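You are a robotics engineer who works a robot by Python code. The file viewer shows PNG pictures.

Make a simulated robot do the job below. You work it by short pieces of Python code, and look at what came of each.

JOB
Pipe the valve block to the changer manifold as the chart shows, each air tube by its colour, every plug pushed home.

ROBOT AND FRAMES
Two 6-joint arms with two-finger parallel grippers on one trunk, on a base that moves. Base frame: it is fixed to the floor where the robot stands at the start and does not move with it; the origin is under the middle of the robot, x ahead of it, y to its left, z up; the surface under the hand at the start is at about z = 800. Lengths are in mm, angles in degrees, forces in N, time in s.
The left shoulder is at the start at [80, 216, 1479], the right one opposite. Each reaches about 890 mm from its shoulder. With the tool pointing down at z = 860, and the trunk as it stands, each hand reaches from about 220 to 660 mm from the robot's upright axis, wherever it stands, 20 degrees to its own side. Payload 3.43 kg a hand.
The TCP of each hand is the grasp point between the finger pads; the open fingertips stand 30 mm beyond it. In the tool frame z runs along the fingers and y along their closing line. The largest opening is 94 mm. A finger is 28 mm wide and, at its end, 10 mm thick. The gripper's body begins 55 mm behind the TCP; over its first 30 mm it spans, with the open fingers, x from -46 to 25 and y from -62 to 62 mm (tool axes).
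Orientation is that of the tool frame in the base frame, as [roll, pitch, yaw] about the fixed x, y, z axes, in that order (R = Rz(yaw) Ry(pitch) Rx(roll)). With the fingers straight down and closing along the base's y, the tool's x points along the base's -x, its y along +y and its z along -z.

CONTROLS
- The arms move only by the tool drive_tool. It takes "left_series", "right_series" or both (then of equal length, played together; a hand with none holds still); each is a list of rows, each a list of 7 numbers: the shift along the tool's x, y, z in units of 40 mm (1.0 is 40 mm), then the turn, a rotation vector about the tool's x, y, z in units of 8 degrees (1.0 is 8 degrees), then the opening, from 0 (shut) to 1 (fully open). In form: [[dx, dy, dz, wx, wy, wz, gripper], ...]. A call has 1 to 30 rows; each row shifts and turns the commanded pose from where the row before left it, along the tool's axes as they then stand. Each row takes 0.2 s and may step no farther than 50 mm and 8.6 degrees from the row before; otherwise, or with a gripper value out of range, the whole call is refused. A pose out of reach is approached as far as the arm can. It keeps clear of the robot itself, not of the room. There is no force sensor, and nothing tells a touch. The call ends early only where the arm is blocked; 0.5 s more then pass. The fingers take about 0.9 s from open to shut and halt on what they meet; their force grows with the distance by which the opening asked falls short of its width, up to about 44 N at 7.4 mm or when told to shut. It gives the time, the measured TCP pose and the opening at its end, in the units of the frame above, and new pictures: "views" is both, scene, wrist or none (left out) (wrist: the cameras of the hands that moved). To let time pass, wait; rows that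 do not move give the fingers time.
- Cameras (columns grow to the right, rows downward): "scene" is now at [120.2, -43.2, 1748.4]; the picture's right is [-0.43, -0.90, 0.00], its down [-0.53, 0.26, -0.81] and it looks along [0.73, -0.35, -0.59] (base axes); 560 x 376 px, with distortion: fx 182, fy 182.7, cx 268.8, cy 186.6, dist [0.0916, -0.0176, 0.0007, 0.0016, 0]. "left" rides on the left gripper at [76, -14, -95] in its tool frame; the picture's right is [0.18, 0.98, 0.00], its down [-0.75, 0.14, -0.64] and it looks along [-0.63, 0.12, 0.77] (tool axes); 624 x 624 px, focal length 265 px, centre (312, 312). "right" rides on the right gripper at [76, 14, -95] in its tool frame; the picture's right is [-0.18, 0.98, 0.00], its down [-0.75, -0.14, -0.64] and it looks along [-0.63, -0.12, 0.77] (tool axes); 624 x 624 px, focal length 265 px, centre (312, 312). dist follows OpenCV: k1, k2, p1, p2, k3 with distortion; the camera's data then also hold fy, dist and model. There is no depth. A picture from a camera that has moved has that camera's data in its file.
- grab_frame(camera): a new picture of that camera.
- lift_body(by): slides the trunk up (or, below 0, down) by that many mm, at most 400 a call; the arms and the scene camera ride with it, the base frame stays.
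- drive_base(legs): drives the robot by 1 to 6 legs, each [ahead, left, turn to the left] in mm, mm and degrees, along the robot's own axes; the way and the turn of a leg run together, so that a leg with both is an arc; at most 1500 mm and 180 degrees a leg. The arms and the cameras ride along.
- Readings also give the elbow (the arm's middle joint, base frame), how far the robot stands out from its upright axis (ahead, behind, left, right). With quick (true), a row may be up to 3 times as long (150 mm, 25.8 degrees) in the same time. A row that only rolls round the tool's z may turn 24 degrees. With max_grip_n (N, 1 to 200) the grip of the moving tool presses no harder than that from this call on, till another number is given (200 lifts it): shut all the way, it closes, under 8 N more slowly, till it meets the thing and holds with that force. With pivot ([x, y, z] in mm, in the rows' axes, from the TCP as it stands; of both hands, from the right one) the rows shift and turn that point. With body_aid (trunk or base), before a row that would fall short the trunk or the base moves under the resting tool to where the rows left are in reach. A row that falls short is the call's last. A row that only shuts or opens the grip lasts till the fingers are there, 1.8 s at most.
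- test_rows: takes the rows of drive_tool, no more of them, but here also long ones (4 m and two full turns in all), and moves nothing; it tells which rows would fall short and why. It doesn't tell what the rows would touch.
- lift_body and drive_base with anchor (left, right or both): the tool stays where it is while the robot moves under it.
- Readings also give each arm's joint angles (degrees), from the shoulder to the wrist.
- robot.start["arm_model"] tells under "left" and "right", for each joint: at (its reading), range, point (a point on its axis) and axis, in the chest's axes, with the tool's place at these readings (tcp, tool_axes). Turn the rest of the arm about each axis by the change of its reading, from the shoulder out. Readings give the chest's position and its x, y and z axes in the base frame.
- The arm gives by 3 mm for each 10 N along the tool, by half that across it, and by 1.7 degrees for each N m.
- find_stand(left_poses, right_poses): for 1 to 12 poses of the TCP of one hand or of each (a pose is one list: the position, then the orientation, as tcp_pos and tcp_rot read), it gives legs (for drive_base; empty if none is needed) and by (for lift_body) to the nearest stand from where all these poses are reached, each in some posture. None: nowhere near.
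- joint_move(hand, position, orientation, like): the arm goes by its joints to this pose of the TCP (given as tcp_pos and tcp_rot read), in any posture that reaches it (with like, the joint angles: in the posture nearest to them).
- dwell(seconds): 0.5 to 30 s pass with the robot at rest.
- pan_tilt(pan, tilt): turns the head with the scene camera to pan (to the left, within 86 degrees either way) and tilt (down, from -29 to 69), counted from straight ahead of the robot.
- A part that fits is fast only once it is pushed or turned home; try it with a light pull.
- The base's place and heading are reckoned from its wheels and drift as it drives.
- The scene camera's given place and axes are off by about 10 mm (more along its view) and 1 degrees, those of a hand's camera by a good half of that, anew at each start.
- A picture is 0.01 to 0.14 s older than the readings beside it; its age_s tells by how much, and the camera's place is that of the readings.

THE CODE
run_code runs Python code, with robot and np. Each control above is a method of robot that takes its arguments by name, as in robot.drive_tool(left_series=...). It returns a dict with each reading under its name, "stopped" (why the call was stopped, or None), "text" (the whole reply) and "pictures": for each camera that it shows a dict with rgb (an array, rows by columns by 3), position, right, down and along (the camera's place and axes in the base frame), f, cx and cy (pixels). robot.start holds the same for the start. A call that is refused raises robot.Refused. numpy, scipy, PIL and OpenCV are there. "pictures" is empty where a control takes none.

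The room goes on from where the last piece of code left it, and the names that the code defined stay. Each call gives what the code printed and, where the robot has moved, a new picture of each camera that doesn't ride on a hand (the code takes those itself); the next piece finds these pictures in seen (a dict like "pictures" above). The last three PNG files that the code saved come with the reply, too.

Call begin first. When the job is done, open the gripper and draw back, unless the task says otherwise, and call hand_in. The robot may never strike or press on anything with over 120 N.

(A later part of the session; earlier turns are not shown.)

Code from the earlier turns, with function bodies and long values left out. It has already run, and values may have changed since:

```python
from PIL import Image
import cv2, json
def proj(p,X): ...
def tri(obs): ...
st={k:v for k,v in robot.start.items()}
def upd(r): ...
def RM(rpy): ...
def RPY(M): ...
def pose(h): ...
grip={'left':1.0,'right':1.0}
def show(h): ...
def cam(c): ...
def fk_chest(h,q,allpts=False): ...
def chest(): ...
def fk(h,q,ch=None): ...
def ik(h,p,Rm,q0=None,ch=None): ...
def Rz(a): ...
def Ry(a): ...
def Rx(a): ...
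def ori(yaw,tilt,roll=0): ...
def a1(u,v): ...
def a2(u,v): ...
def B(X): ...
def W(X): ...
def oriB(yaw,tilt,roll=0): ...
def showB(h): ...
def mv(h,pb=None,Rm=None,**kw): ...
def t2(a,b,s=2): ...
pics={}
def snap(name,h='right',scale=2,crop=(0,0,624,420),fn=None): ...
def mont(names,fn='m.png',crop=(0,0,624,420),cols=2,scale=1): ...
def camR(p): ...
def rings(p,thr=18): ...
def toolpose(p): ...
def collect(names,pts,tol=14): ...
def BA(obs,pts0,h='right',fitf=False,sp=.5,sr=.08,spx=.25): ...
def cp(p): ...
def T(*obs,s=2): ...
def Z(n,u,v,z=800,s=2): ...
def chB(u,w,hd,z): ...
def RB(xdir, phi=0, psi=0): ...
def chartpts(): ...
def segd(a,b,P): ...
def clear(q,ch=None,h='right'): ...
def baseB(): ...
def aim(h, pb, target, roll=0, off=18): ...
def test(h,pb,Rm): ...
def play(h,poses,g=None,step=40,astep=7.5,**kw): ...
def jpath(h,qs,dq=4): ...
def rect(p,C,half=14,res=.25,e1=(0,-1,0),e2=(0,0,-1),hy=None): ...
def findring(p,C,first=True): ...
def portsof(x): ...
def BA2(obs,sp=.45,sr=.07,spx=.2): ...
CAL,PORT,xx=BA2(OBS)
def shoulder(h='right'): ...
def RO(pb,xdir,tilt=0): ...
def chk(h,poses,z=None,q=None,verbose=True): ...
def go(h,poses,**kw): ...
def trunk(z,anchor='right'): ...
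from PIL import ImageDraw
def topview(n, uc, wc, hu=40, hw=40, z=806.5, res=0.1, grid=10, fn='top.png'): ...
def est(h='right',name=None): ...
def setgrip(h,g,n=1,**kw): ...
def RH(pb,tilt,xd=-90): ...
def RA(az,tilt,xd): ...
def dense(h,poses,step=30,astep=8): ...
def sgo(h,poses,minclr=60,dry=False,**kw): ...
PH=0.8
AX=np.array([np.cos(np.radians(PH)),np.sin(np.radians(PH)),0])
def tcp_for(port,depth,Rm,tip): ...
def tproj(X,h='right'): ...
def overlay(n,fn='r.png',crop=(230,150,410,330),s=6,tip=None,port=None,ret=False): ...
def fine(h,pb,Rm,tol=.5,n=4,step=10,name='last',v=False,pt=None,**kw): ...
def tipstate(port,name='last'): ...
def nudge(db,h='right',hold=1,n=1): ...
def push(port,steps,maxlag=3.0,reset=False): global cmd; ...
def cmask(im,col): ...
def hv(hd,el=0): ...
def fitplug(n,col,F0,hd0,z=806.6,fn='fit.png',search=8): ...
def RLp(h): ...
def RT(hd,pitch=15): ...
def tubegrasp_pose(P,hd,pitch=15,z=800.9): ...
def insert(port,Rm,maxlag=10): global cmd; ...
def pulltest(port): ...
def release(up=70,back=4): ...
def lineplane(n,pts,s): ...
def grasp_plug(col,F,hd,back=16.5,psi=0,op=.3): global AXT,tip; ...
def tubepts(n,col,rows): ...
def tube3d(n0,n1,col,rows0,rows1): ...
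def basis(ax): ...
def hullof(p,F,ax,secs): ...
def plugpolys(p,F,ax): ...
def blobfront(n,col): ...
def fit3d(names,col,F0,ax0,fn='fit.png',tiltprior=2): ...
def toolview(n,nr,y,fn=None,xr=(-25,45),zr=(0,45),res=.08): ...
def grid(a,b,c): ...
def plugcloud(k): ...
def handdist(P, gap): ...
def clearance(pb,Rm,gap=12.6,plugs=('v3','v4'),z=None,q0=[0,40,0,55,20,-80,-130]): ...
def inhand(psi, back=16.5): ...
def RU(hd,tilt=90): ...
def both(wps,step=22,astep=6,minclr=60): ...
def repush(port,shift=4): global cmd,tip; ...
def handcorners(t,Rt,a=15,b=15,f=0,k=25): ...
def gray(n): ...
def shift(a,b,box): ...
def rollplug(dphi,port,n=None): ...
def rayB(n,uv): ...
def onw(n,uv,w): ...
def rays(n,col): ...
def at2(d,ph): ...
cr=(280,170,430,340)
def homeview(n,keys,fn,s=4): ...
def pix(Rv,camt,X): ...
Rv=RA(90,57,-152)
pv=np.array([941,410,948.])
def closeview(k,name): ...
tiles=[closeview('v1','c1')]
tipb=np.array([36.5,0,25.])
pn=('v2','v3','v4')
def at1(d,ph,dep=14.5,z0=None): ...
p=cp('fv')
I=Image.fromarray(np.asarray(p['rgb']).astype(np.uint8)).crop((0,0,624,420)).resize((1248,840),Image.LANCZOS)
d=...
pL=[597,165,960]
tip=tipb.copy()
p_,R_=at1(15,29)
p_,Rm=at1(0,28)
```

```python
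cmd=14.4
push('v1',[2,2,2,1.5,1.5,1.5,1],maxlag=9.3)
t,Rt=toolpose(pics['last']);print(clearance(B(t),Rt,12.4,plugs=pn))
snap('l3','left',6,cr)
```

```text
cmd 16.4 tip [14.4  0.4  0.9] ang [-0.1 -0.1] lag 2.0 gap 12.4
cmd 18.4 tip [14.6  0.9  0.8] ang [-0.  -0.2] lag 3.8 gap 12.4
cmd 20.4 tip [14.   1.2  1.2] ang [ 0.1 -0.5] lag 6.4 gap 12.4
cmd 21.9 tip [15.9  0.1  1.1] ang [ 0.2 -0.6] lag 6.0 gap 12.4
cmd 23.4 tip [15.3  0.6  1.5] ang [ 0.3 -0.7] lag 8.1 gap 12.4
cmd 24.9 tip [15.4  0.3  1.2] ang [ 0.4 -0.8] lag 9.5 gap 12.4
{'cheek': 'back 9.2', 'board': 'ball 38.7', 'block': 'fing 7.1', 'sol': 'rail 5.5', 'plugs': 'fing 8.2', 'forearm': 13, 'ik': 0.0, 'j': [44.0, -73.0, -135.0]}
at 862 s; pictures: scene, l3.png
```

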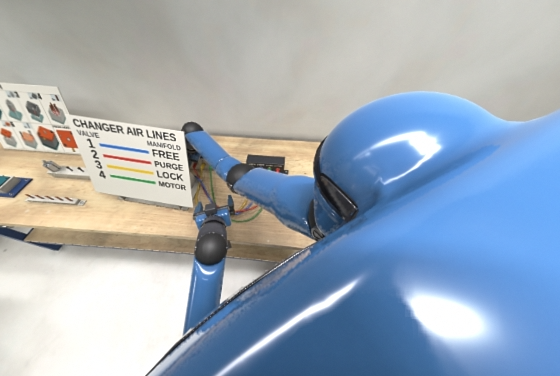

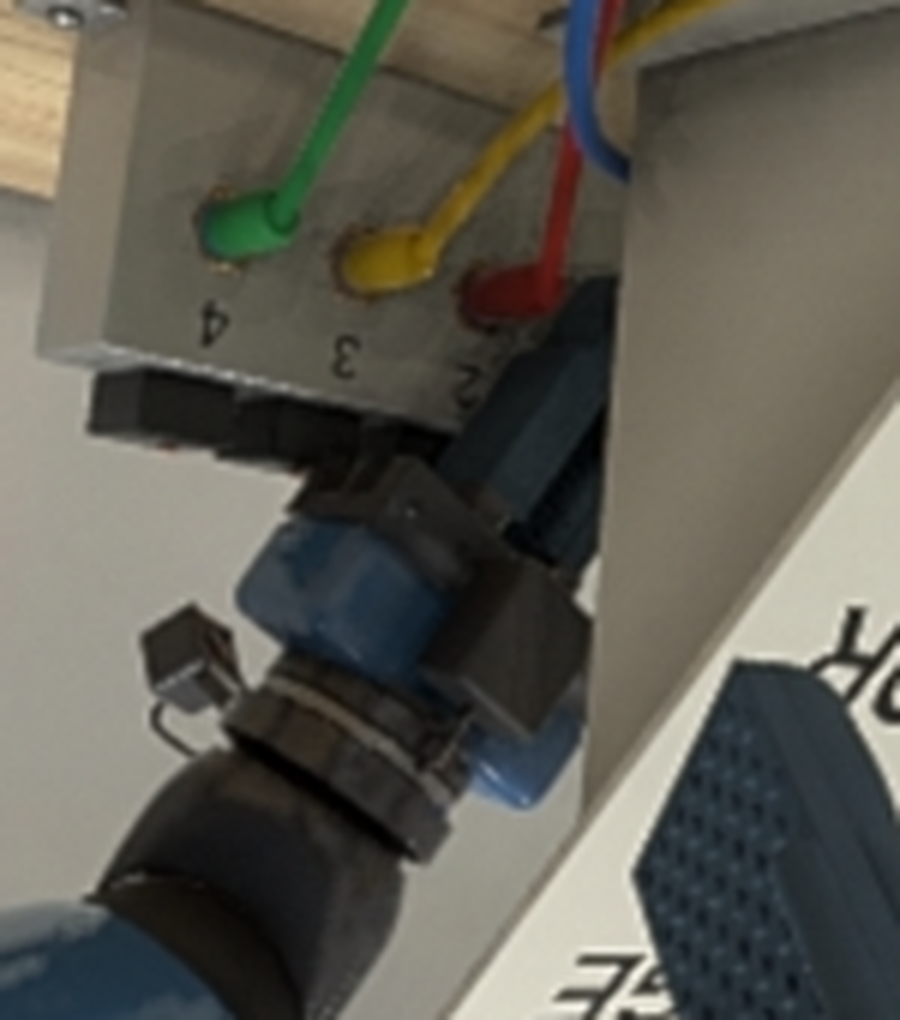

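```python
m=pulltest('v1')
setgrip('right',.2,2)
tt,RR=pose('right');c0=B(tt);z0=B(RR[:,2])
wp=[(c0-z0*d,RB(PH,ph)) for d,ph in ((15,29),(30,31),(50,35),(70,39),(100,43),(130,45))]
sgo('right',wp,minclr=5,step=8,astep=3)
snap('l3','left',6,cr)
sgo('left',[([545,200,985],oriB(15,60))],minclr=50)
grip['right']=.1
sgo('right',[([855,275,1000],RA(88,46,-30)),([905,235,995],RA(85,48,-90)),([935,330,980],Rv),(pv+[0,0,3],Rv)],minclr=50,step=16)
t1=closeview('v1','c1b');M=Image.new('RGB',(1260,455));M.paste(tiles[0],(0,0));M.paste(t1,(630,0));M.save('cmp.png')
```

```text
cmd 22.5 tip [15.9  0.6  1.5] ang [ 0.3 -0.7] lag 6.6 gap 12.4
cmd 20.1 tip [15.6  0.2  1. ] ang [ 0.1 -0.5] lag 4.4 gap 12.4
cmd 17.6 tip [15.6  0.1  0.7] ang [-0.1 -0.3] lag 2.0 gap 12.4
cmd 15.2 tip [15.2  0.3  0.9] ang [-0.2 -0.1] lag 0.0 gap 12.4
cmd 12.8 tip [15.5  0.2  0.9] ang [-0.2  0.1] lag -2.7 gap 12.4
moved on pull 0.1
cmd 15.0 tip [15.5  0.2  1. ] ang [-0.2  0. ] lag -0.5 gap 12.4
gap 18.5
plan: err 0.0 chart clr 53 elbow z 1011 end q [  10.8   35.3    0.    83.7   32.8  -86.8 -132. ]
right B [843.1 335.  986.3] x [1.0, 0.007, -0.007] z [-0.01, 0.703, -0.711] gap 18.5 q [10.9, 35.0, 0.0, 84.1, 32.7, -87.1, -131.5] t 869.5
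plan: err 0.0 chart clr 199 elbow z 922 end q [-42.2  -5.5   0.  133.3  -5.1 -68.    4.6]
left B [545.9 198.9 985.2] x [-0.483, -0.131, -0.866] z [0.837, 0.224, -0.5] gap 93.9 q [-42.6, -5.3, 0.0, 133.6, -5.5, -68.5, 5.1] t 870.5
plan: err 0.0 chart clr 85 elbow z 992 end q [ 13.3  56.4   0.   31.   51.6 -56.9  -7.1]
right B [939.7 412.5 953.3] x [-0.879, -0.257, -0.402] z [-0.001, 0.844, -0.537] gap 8.9 q [13.2, 56.2, 0.0, 31.2, 52.2, -56.7, -7.7] t 876.5
at 876 s; pictures: scene, l3.png, cmp.png
```

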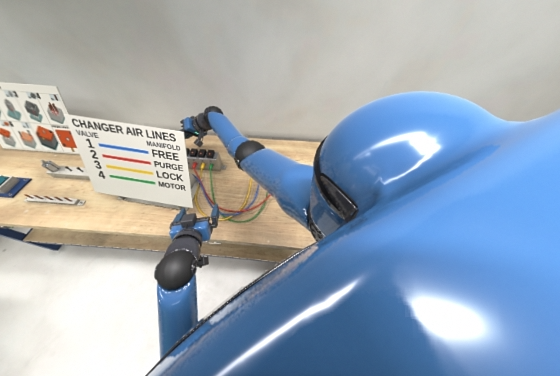

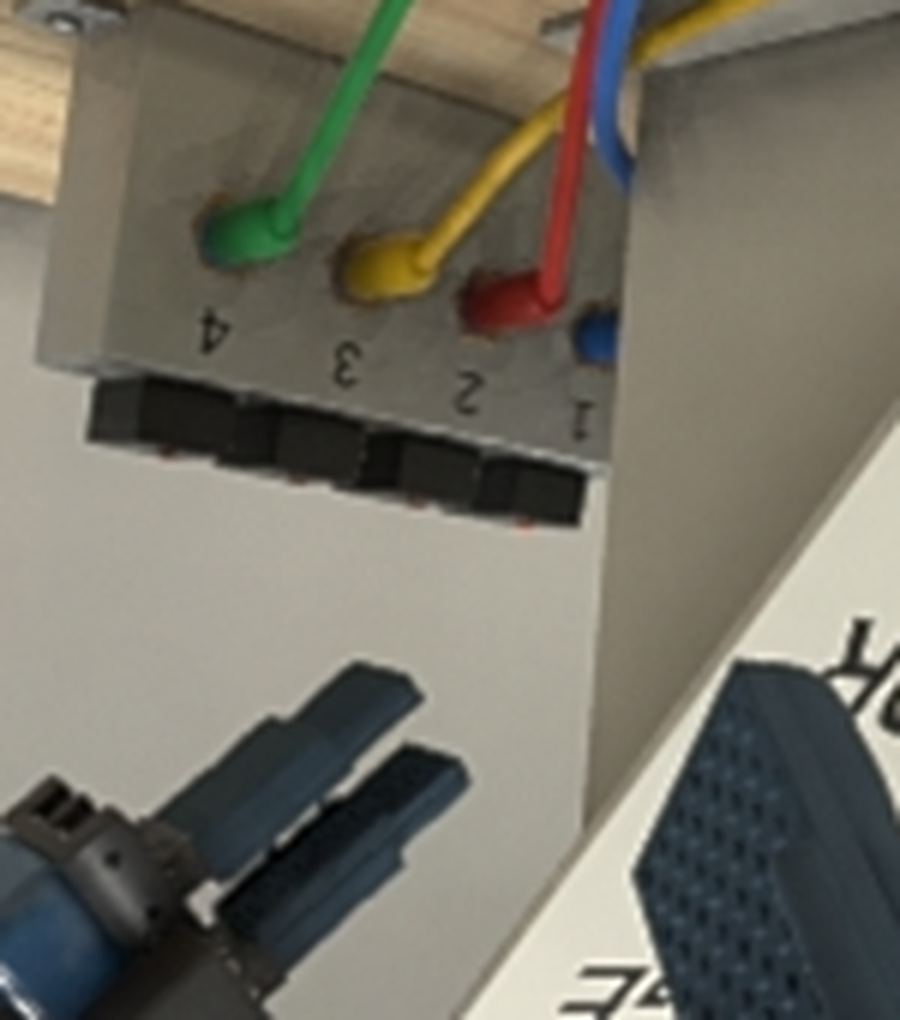

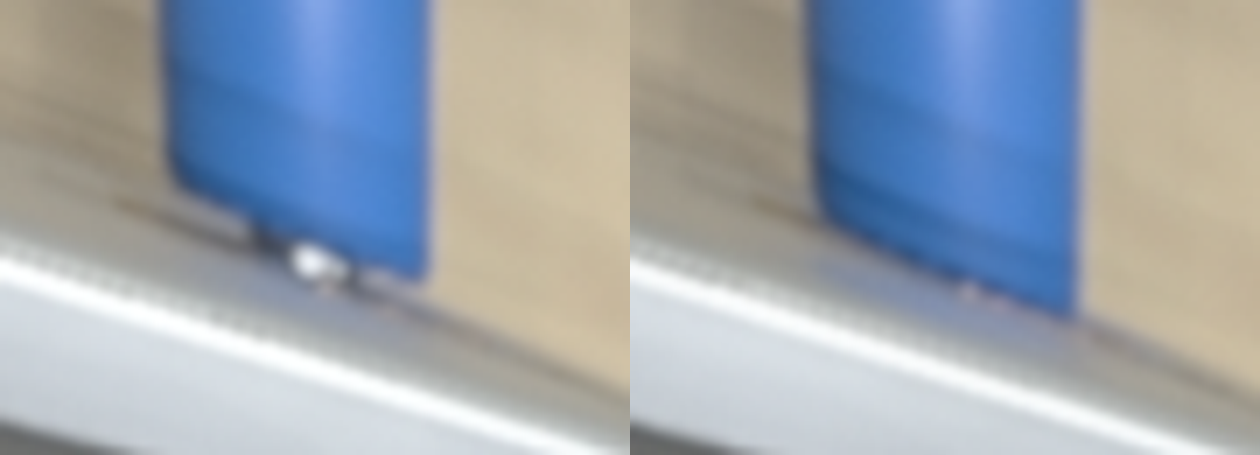

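```python
tl=[t1]
for k in('v2','v3','v4'):
    sgo('right',[(pv+[0,0,3]+PORT[k]-PORT['v1'],Rv)],minclr=50,step=14);tl.append(closeview(k,'c'+k))
M=Image.new('RGB',(1260,910))
for i,t_ in enumerate(tl): M.paste(t_,(630*(i%2),455*(i//2)))
M.save('cmp.png')
sgo('right',[([944,200,960],Rv)],minclr=50)
trunk(1370,'right')
tl=[]
for k in('lock','free','motor','purge'):
    sgo('right',[(pv+[0,0,3]+PORT[k]-PORT['v1'],Rv)],minclr=50,step=14);tl.append(closeview(k,'c'+k));print(B(cp('c'+k)['position'])-PORT[k])
M=Image.new('RGB',(1260,910))
for i,t_ in enumerate(tl): M.paste(t_,(630*(i%2),455*(i//2)))
M.save('cmp2.png')
```

```text
plan: err 0.0 chart clr 151 elbow z 1070 end q [ 16.2  48.1   0.   47.2  49.3 -64.2  -2.2]
right B [941.  370.3 950.2] x [-0.885, -0.252, -0.392] z [0.003, 0.838, -0.546] gap 8.9 q [16.3, 48.1, 0.0, 47.2, 49.1, -64.2, -1.9] t 878.2
plan: err 0.0 chart clr 166 elbow z 1044 end q [ 19.4  42.7   0.   57.3  49.1 -69.7  -0.5]
right B [943.4 329.  951.1] x [-0.882, -0.261, -0.392] z [-0.005, 0.838, -0.546] gap 8.9 q [19.7, 43.0, 0.0, 56.8, 49.2, -70.0, -0.9] t 879.3
plan: err 0.0 chart clr 184 elbow z 1024 end q [ 22.9  38.6   0.   64.9  49.6 -74.5  -0.1]
right B [942.4 289.9 951.6] x [-0.886, -0.252, -0.389] z [0.002, 0.837, -0.547] gap 8.9 q [22.8, 38.5, 0.0, 65.1, 49.3, -74.4, 0.4] t 880.2
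plan: err 0.0 chart clr 208 elbow z 1000 end q [ 31.4  32.5   0.   77.1  52.2 -84.8  -0.5]
right B [942.8 200.  959.1] x [-0.883, -0.256, -0.394] z [0.001, 0.837, -0.547] gap 8.9 q [31.4, 32.2, 0.0, 77.8, 52.0, -85.1, -0.3] t 881.2
chest [169.0, -168.9, 1370.3]
right B [943.2 200.5 958.9] x [-0.883, -0.257, -0.392] z [-0.0, 0.837, -0.547] gap 8.9 q [31.3, 30.6, 0.0, 64.9, 53.9, -76.3, -11.9] t 883.1
left B [ 545.6  198.  1070. ] x [-0.485, -0.134, -0.864] z [0.835, 0.223, -0.503] gap 93.9 q [-42.7, -5.3, 0.0, 133.3, -5.7, -68.2, 5.3] t 883.1
plan: err 0.0 chart clr 251 elbow z 1060 end q [ 43.1  25.6   0.   71.5  56.2 -86.7 -17.3]
right B [945.5  89.3 951.7] x [-0.88, -0.254, -0.402] z [0.003, 0.842, -0.54] gap 8.9 q [43.2, 25.5, 0.0, 71.6, 56.5, -86.6, -17.8] t 885.1
[ -4.3 -99.7 135.6]
plan: err 0.0 chart clr 328 elbow z 1057 end q [ 47.6  24.9   0.   72.6  56.8 -90.7 -19.4]
right B [945.6  50.1 949.6] x [-0.882, -0.255, -0.396] z [-0.002, 0.843, -0.539] gap 8.9 q [47.7, 25.0, 0.0, 72.3, 57.0, -90.6, -19.7] t 886.1
[ -4.  -99.1 134.6]
plan: err 0.0 chart clr 360 elbow z 1057 end q [ 52.2  24.8   0.   72.9  57.3 -94.5 -21.8]
right B [946.5   9.6 951.9] x [-0.882, -0.26, -0.392] z [-0.002, 0.836, -0.548] gap 8.9 q [52.1, 24.9, 0.0, 73.1, 57.1, -94.7, -21.6] t 887.0
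[ -3.8 -99.5 137.3]
plan: err 0.0 chart clr 394 elbow z 1058 end q [ 56.7  25.3   0.   72.1  57.6 -98.1 -24.5]
right B [945.7 -28.9 950.7] x [-0.882, -0.258, -0.394] z [-0.002, 0.838, -0.545] gap 8.9 q [56.6, 25.2, 0.0, 72.4, 57.4, -98.2, -24.3] t 888.0
[ -4.8 -98.1 136.5]
at 888 s; pictures: scene, cmp.png, cmp2.png
```

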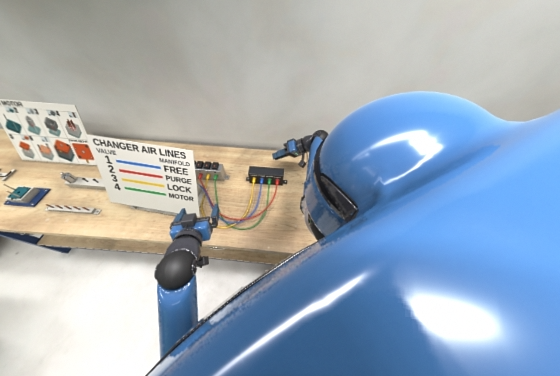

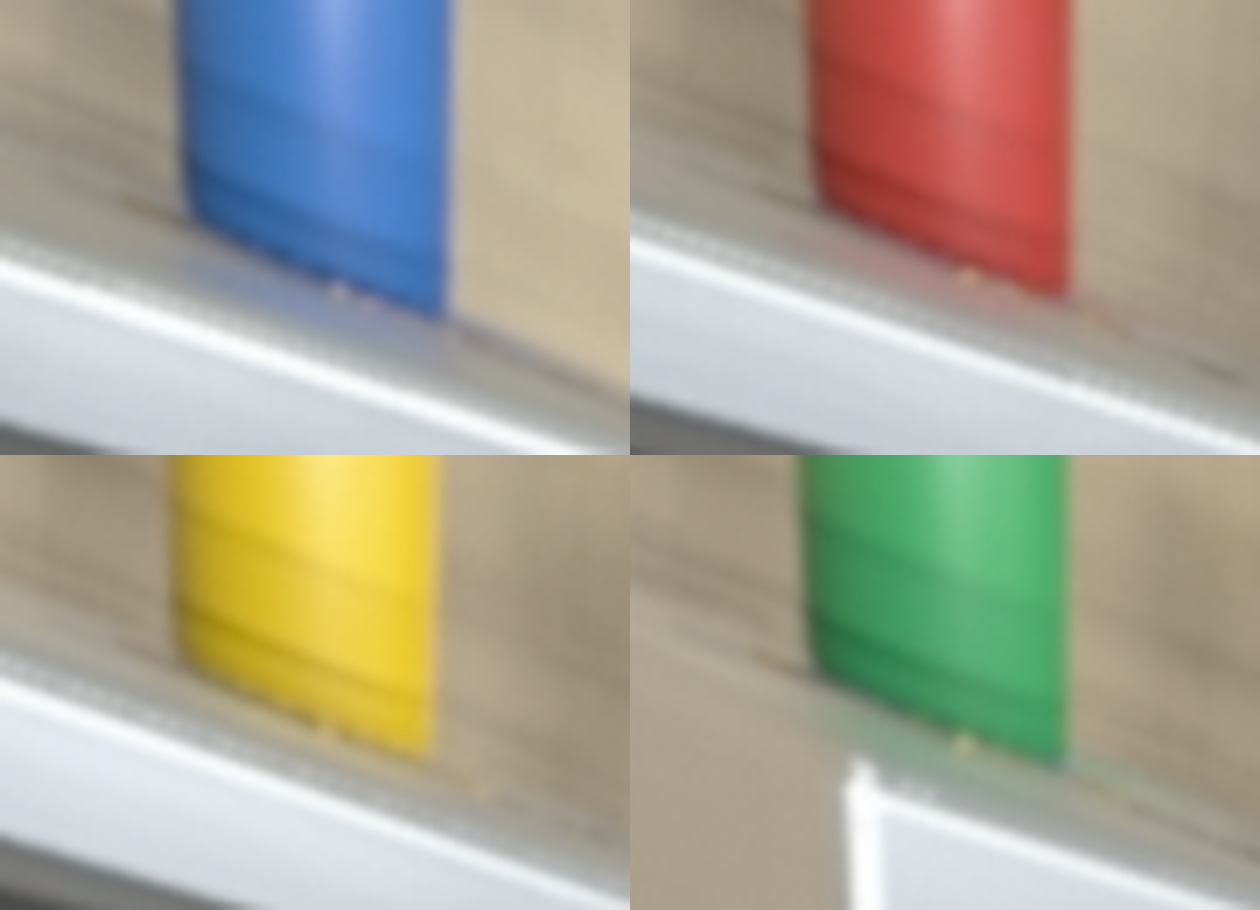

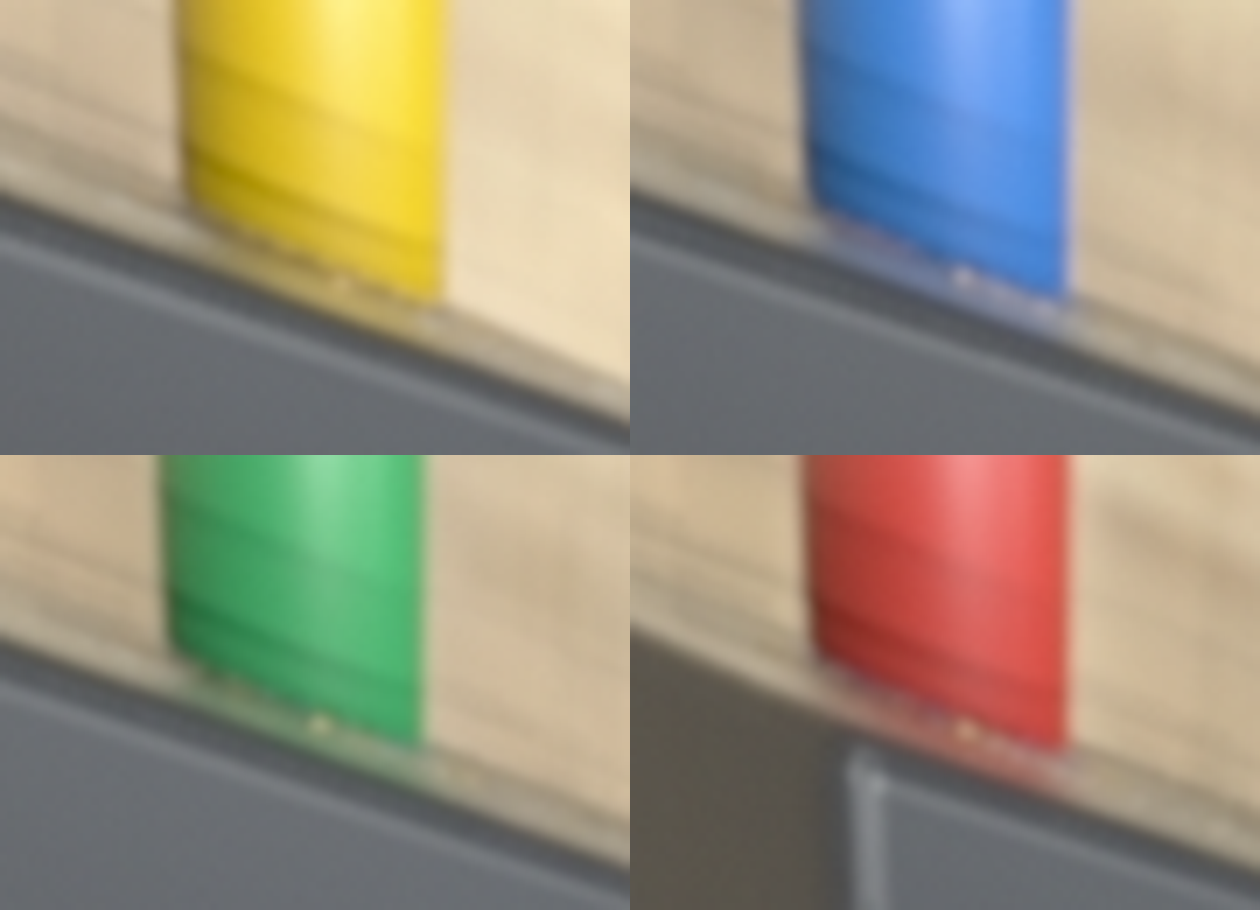

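```python
trunk(1480,None)
grip['right']=1;grip['left']=1
sgo('right',[([880,-130,1130],RA(30,40,-100)),([800,-230,1150],RA(-10,35,-70))],minclr=50)
sgo('left',[([520,190,1130],oriB(8,50))],minclr=50)
snap('e0','left',2,(0,0,624,420),fn='e0.png')
upd(robot.dwell(seconds=15))
p=snap('e1','left',2,(0,0,624,420),fn='e0.png')
Image.fromarray(np.asarray(p['rgb']).astype(np.uint8)).crop((0,0,624,420)).rotate(180).resize((1248,840),Image.LANCZOS).save('e0.png')
D=np.abs(cv2.GaussianBlur(gray('e0'),(0,0),1.2)/gray('e0').mean()-cv2.GaussianBlur(gray('e1'),(0,0),1.2)/gray('e1').mean());print('max change',round(float(D.max()),3),int((D>.08).sum()))
print(st['left_finger_gap'],st['right_finger_gap'])
```

```text
chest [168.2, -168.2, 1479.7]
right B [ 947.3  -27.9 1059. ] x [-0.883, -0.258, -0.392] z [-0.001, 0.836, -0.548] gap 8.9 q [56.5, 25.3, 0.0, 72.2, 57.3, -98.1, -24.4] t 889.8
left B [ 546.6  198.2 1179.1] x [-0.485, -0.134, -0.864] z [0.835, 0.223, -0.503] gap 93.9 q [-42.7, -5.3, 0.0, 133.5, -5.6, -68.4, 5.3] t 889.8
plan: err 0.0 chart clr 391 elbow z 1116 end q [  63.6   -5.5    0.   141.4    1.1 -100.9 -121.4]
right B [ 799.5 -232.6 1150.3] x [0.251, -0.925, 0.286] z [0.563, -0.101, -0.821] gap 93.9 q [64.2, -5.5, 0.0, 141.7, 1.4, -101.4, -121.6] t 894.2
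plan: err 0.0 chart clr 308 elbow z 1116 end q [-39.1  -8.1   0.  131.9   3.7 -73.9  -4. ]
left B [ 517.4  188.2 1130.8] x [-0.633, -0.083, -0.769] z [0.761, 0.111, -0.639] gap 93.9 q [-39.6, -8.8, 0.0, 132.6, 3.2, -73.5, -3.9] t 895.0
max change 0.384 13343
93.9 93.9
at 910 s; pictures: scene, e0.png
```

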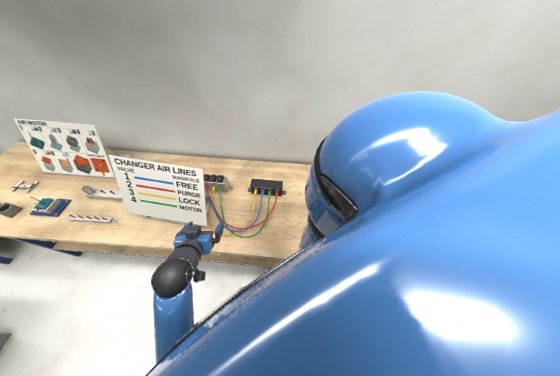

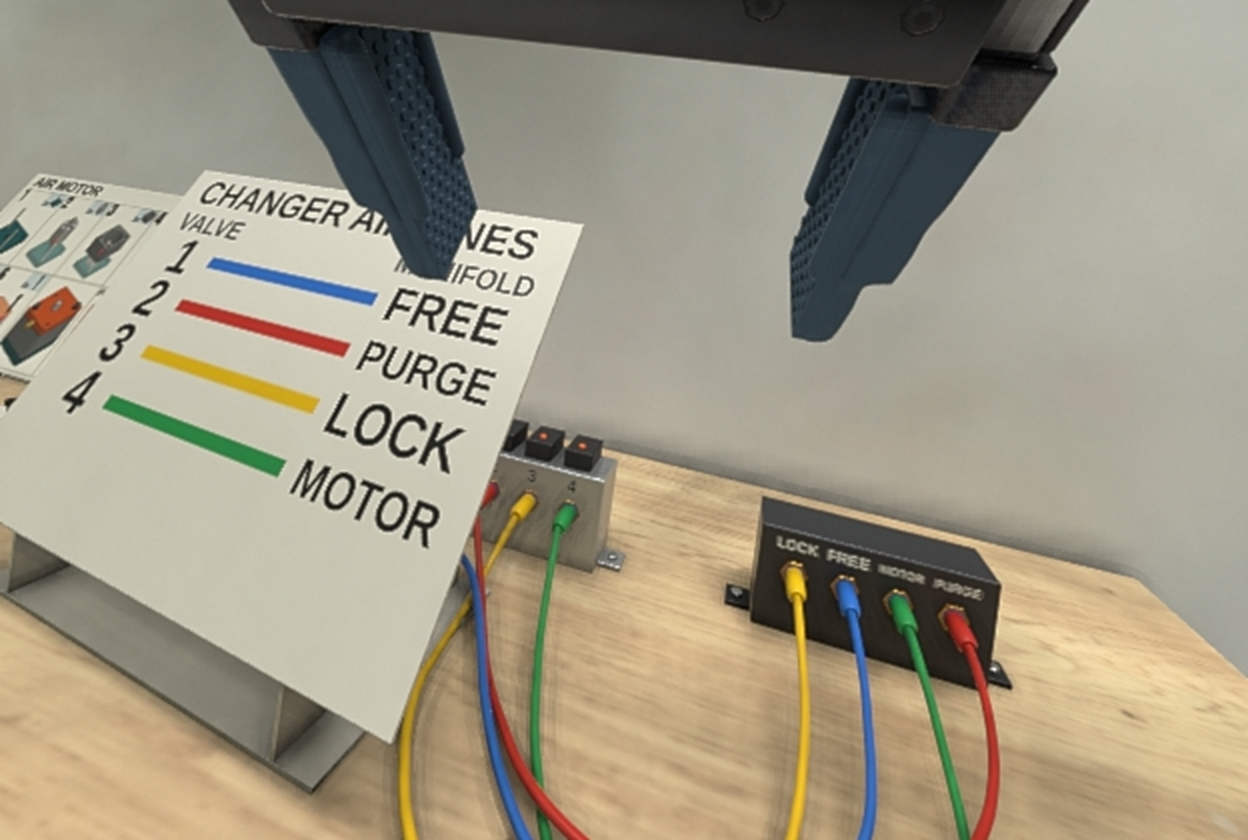

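```python
upd(robot.dwell(seconds=20));snap('e2','left',1,(0,0,624,420),fn='/tmp/x.png')
for a_,b_ in(('e0','e1'),('e1','e2')):
    print(a_,b_,'chart',shift(a_,b_,(390,130,590,270)),'manifold',shift(a_,b_,(110,80,260,180)),'valve',shift(a_,b_,(305,135,360,210)))
p=cp('e2')
def onz(n,uv,z): o,dv=rayB(n,uv);return o+dv*(z-o[2])/dv[2]
print('low corner now',onz('e2',(624-391/2,420-743/2),853),'was (637,287)')
print('model px',proj(p,W([637,287,853])),proj(p,W([785,280,1115])),'seen',(624-391/2,420-743/2),(624-583/2,420-225/2))
```

```text
e0 e1 chart ([-0.1599999964237213, 0.5899999737739563], 0.989) manifold ([-0.14000000059604645, 1.059999942779541], 0.997) valve ([-0.1899999976158142, 0.8799999952316284], 0.989)
e1 e2 chart ([-0.009999999776482582, -0.0], 1.0) manifold ([-0.0, -0.019999999552965164], 1.0) valve ([-0.0, -0.0], 0.999)
low corner now [629.  296.1 853. ] was (637,287)
model px [415.5  52.4] [329.2 306.5] seen (428.5, 48.5) (332.5, 307.5)
at 930 s; pictures: scene, x.png
```

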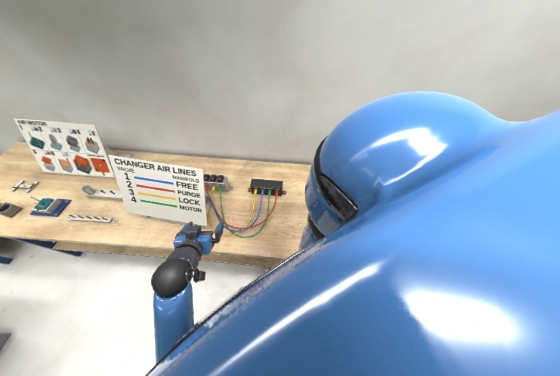

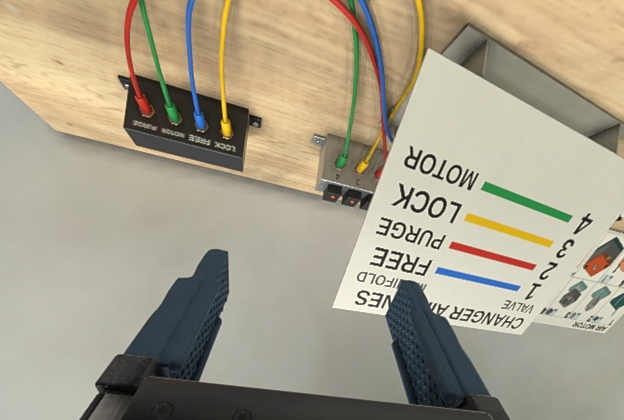

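Request:
hand_in()

```text
Handed in.
```

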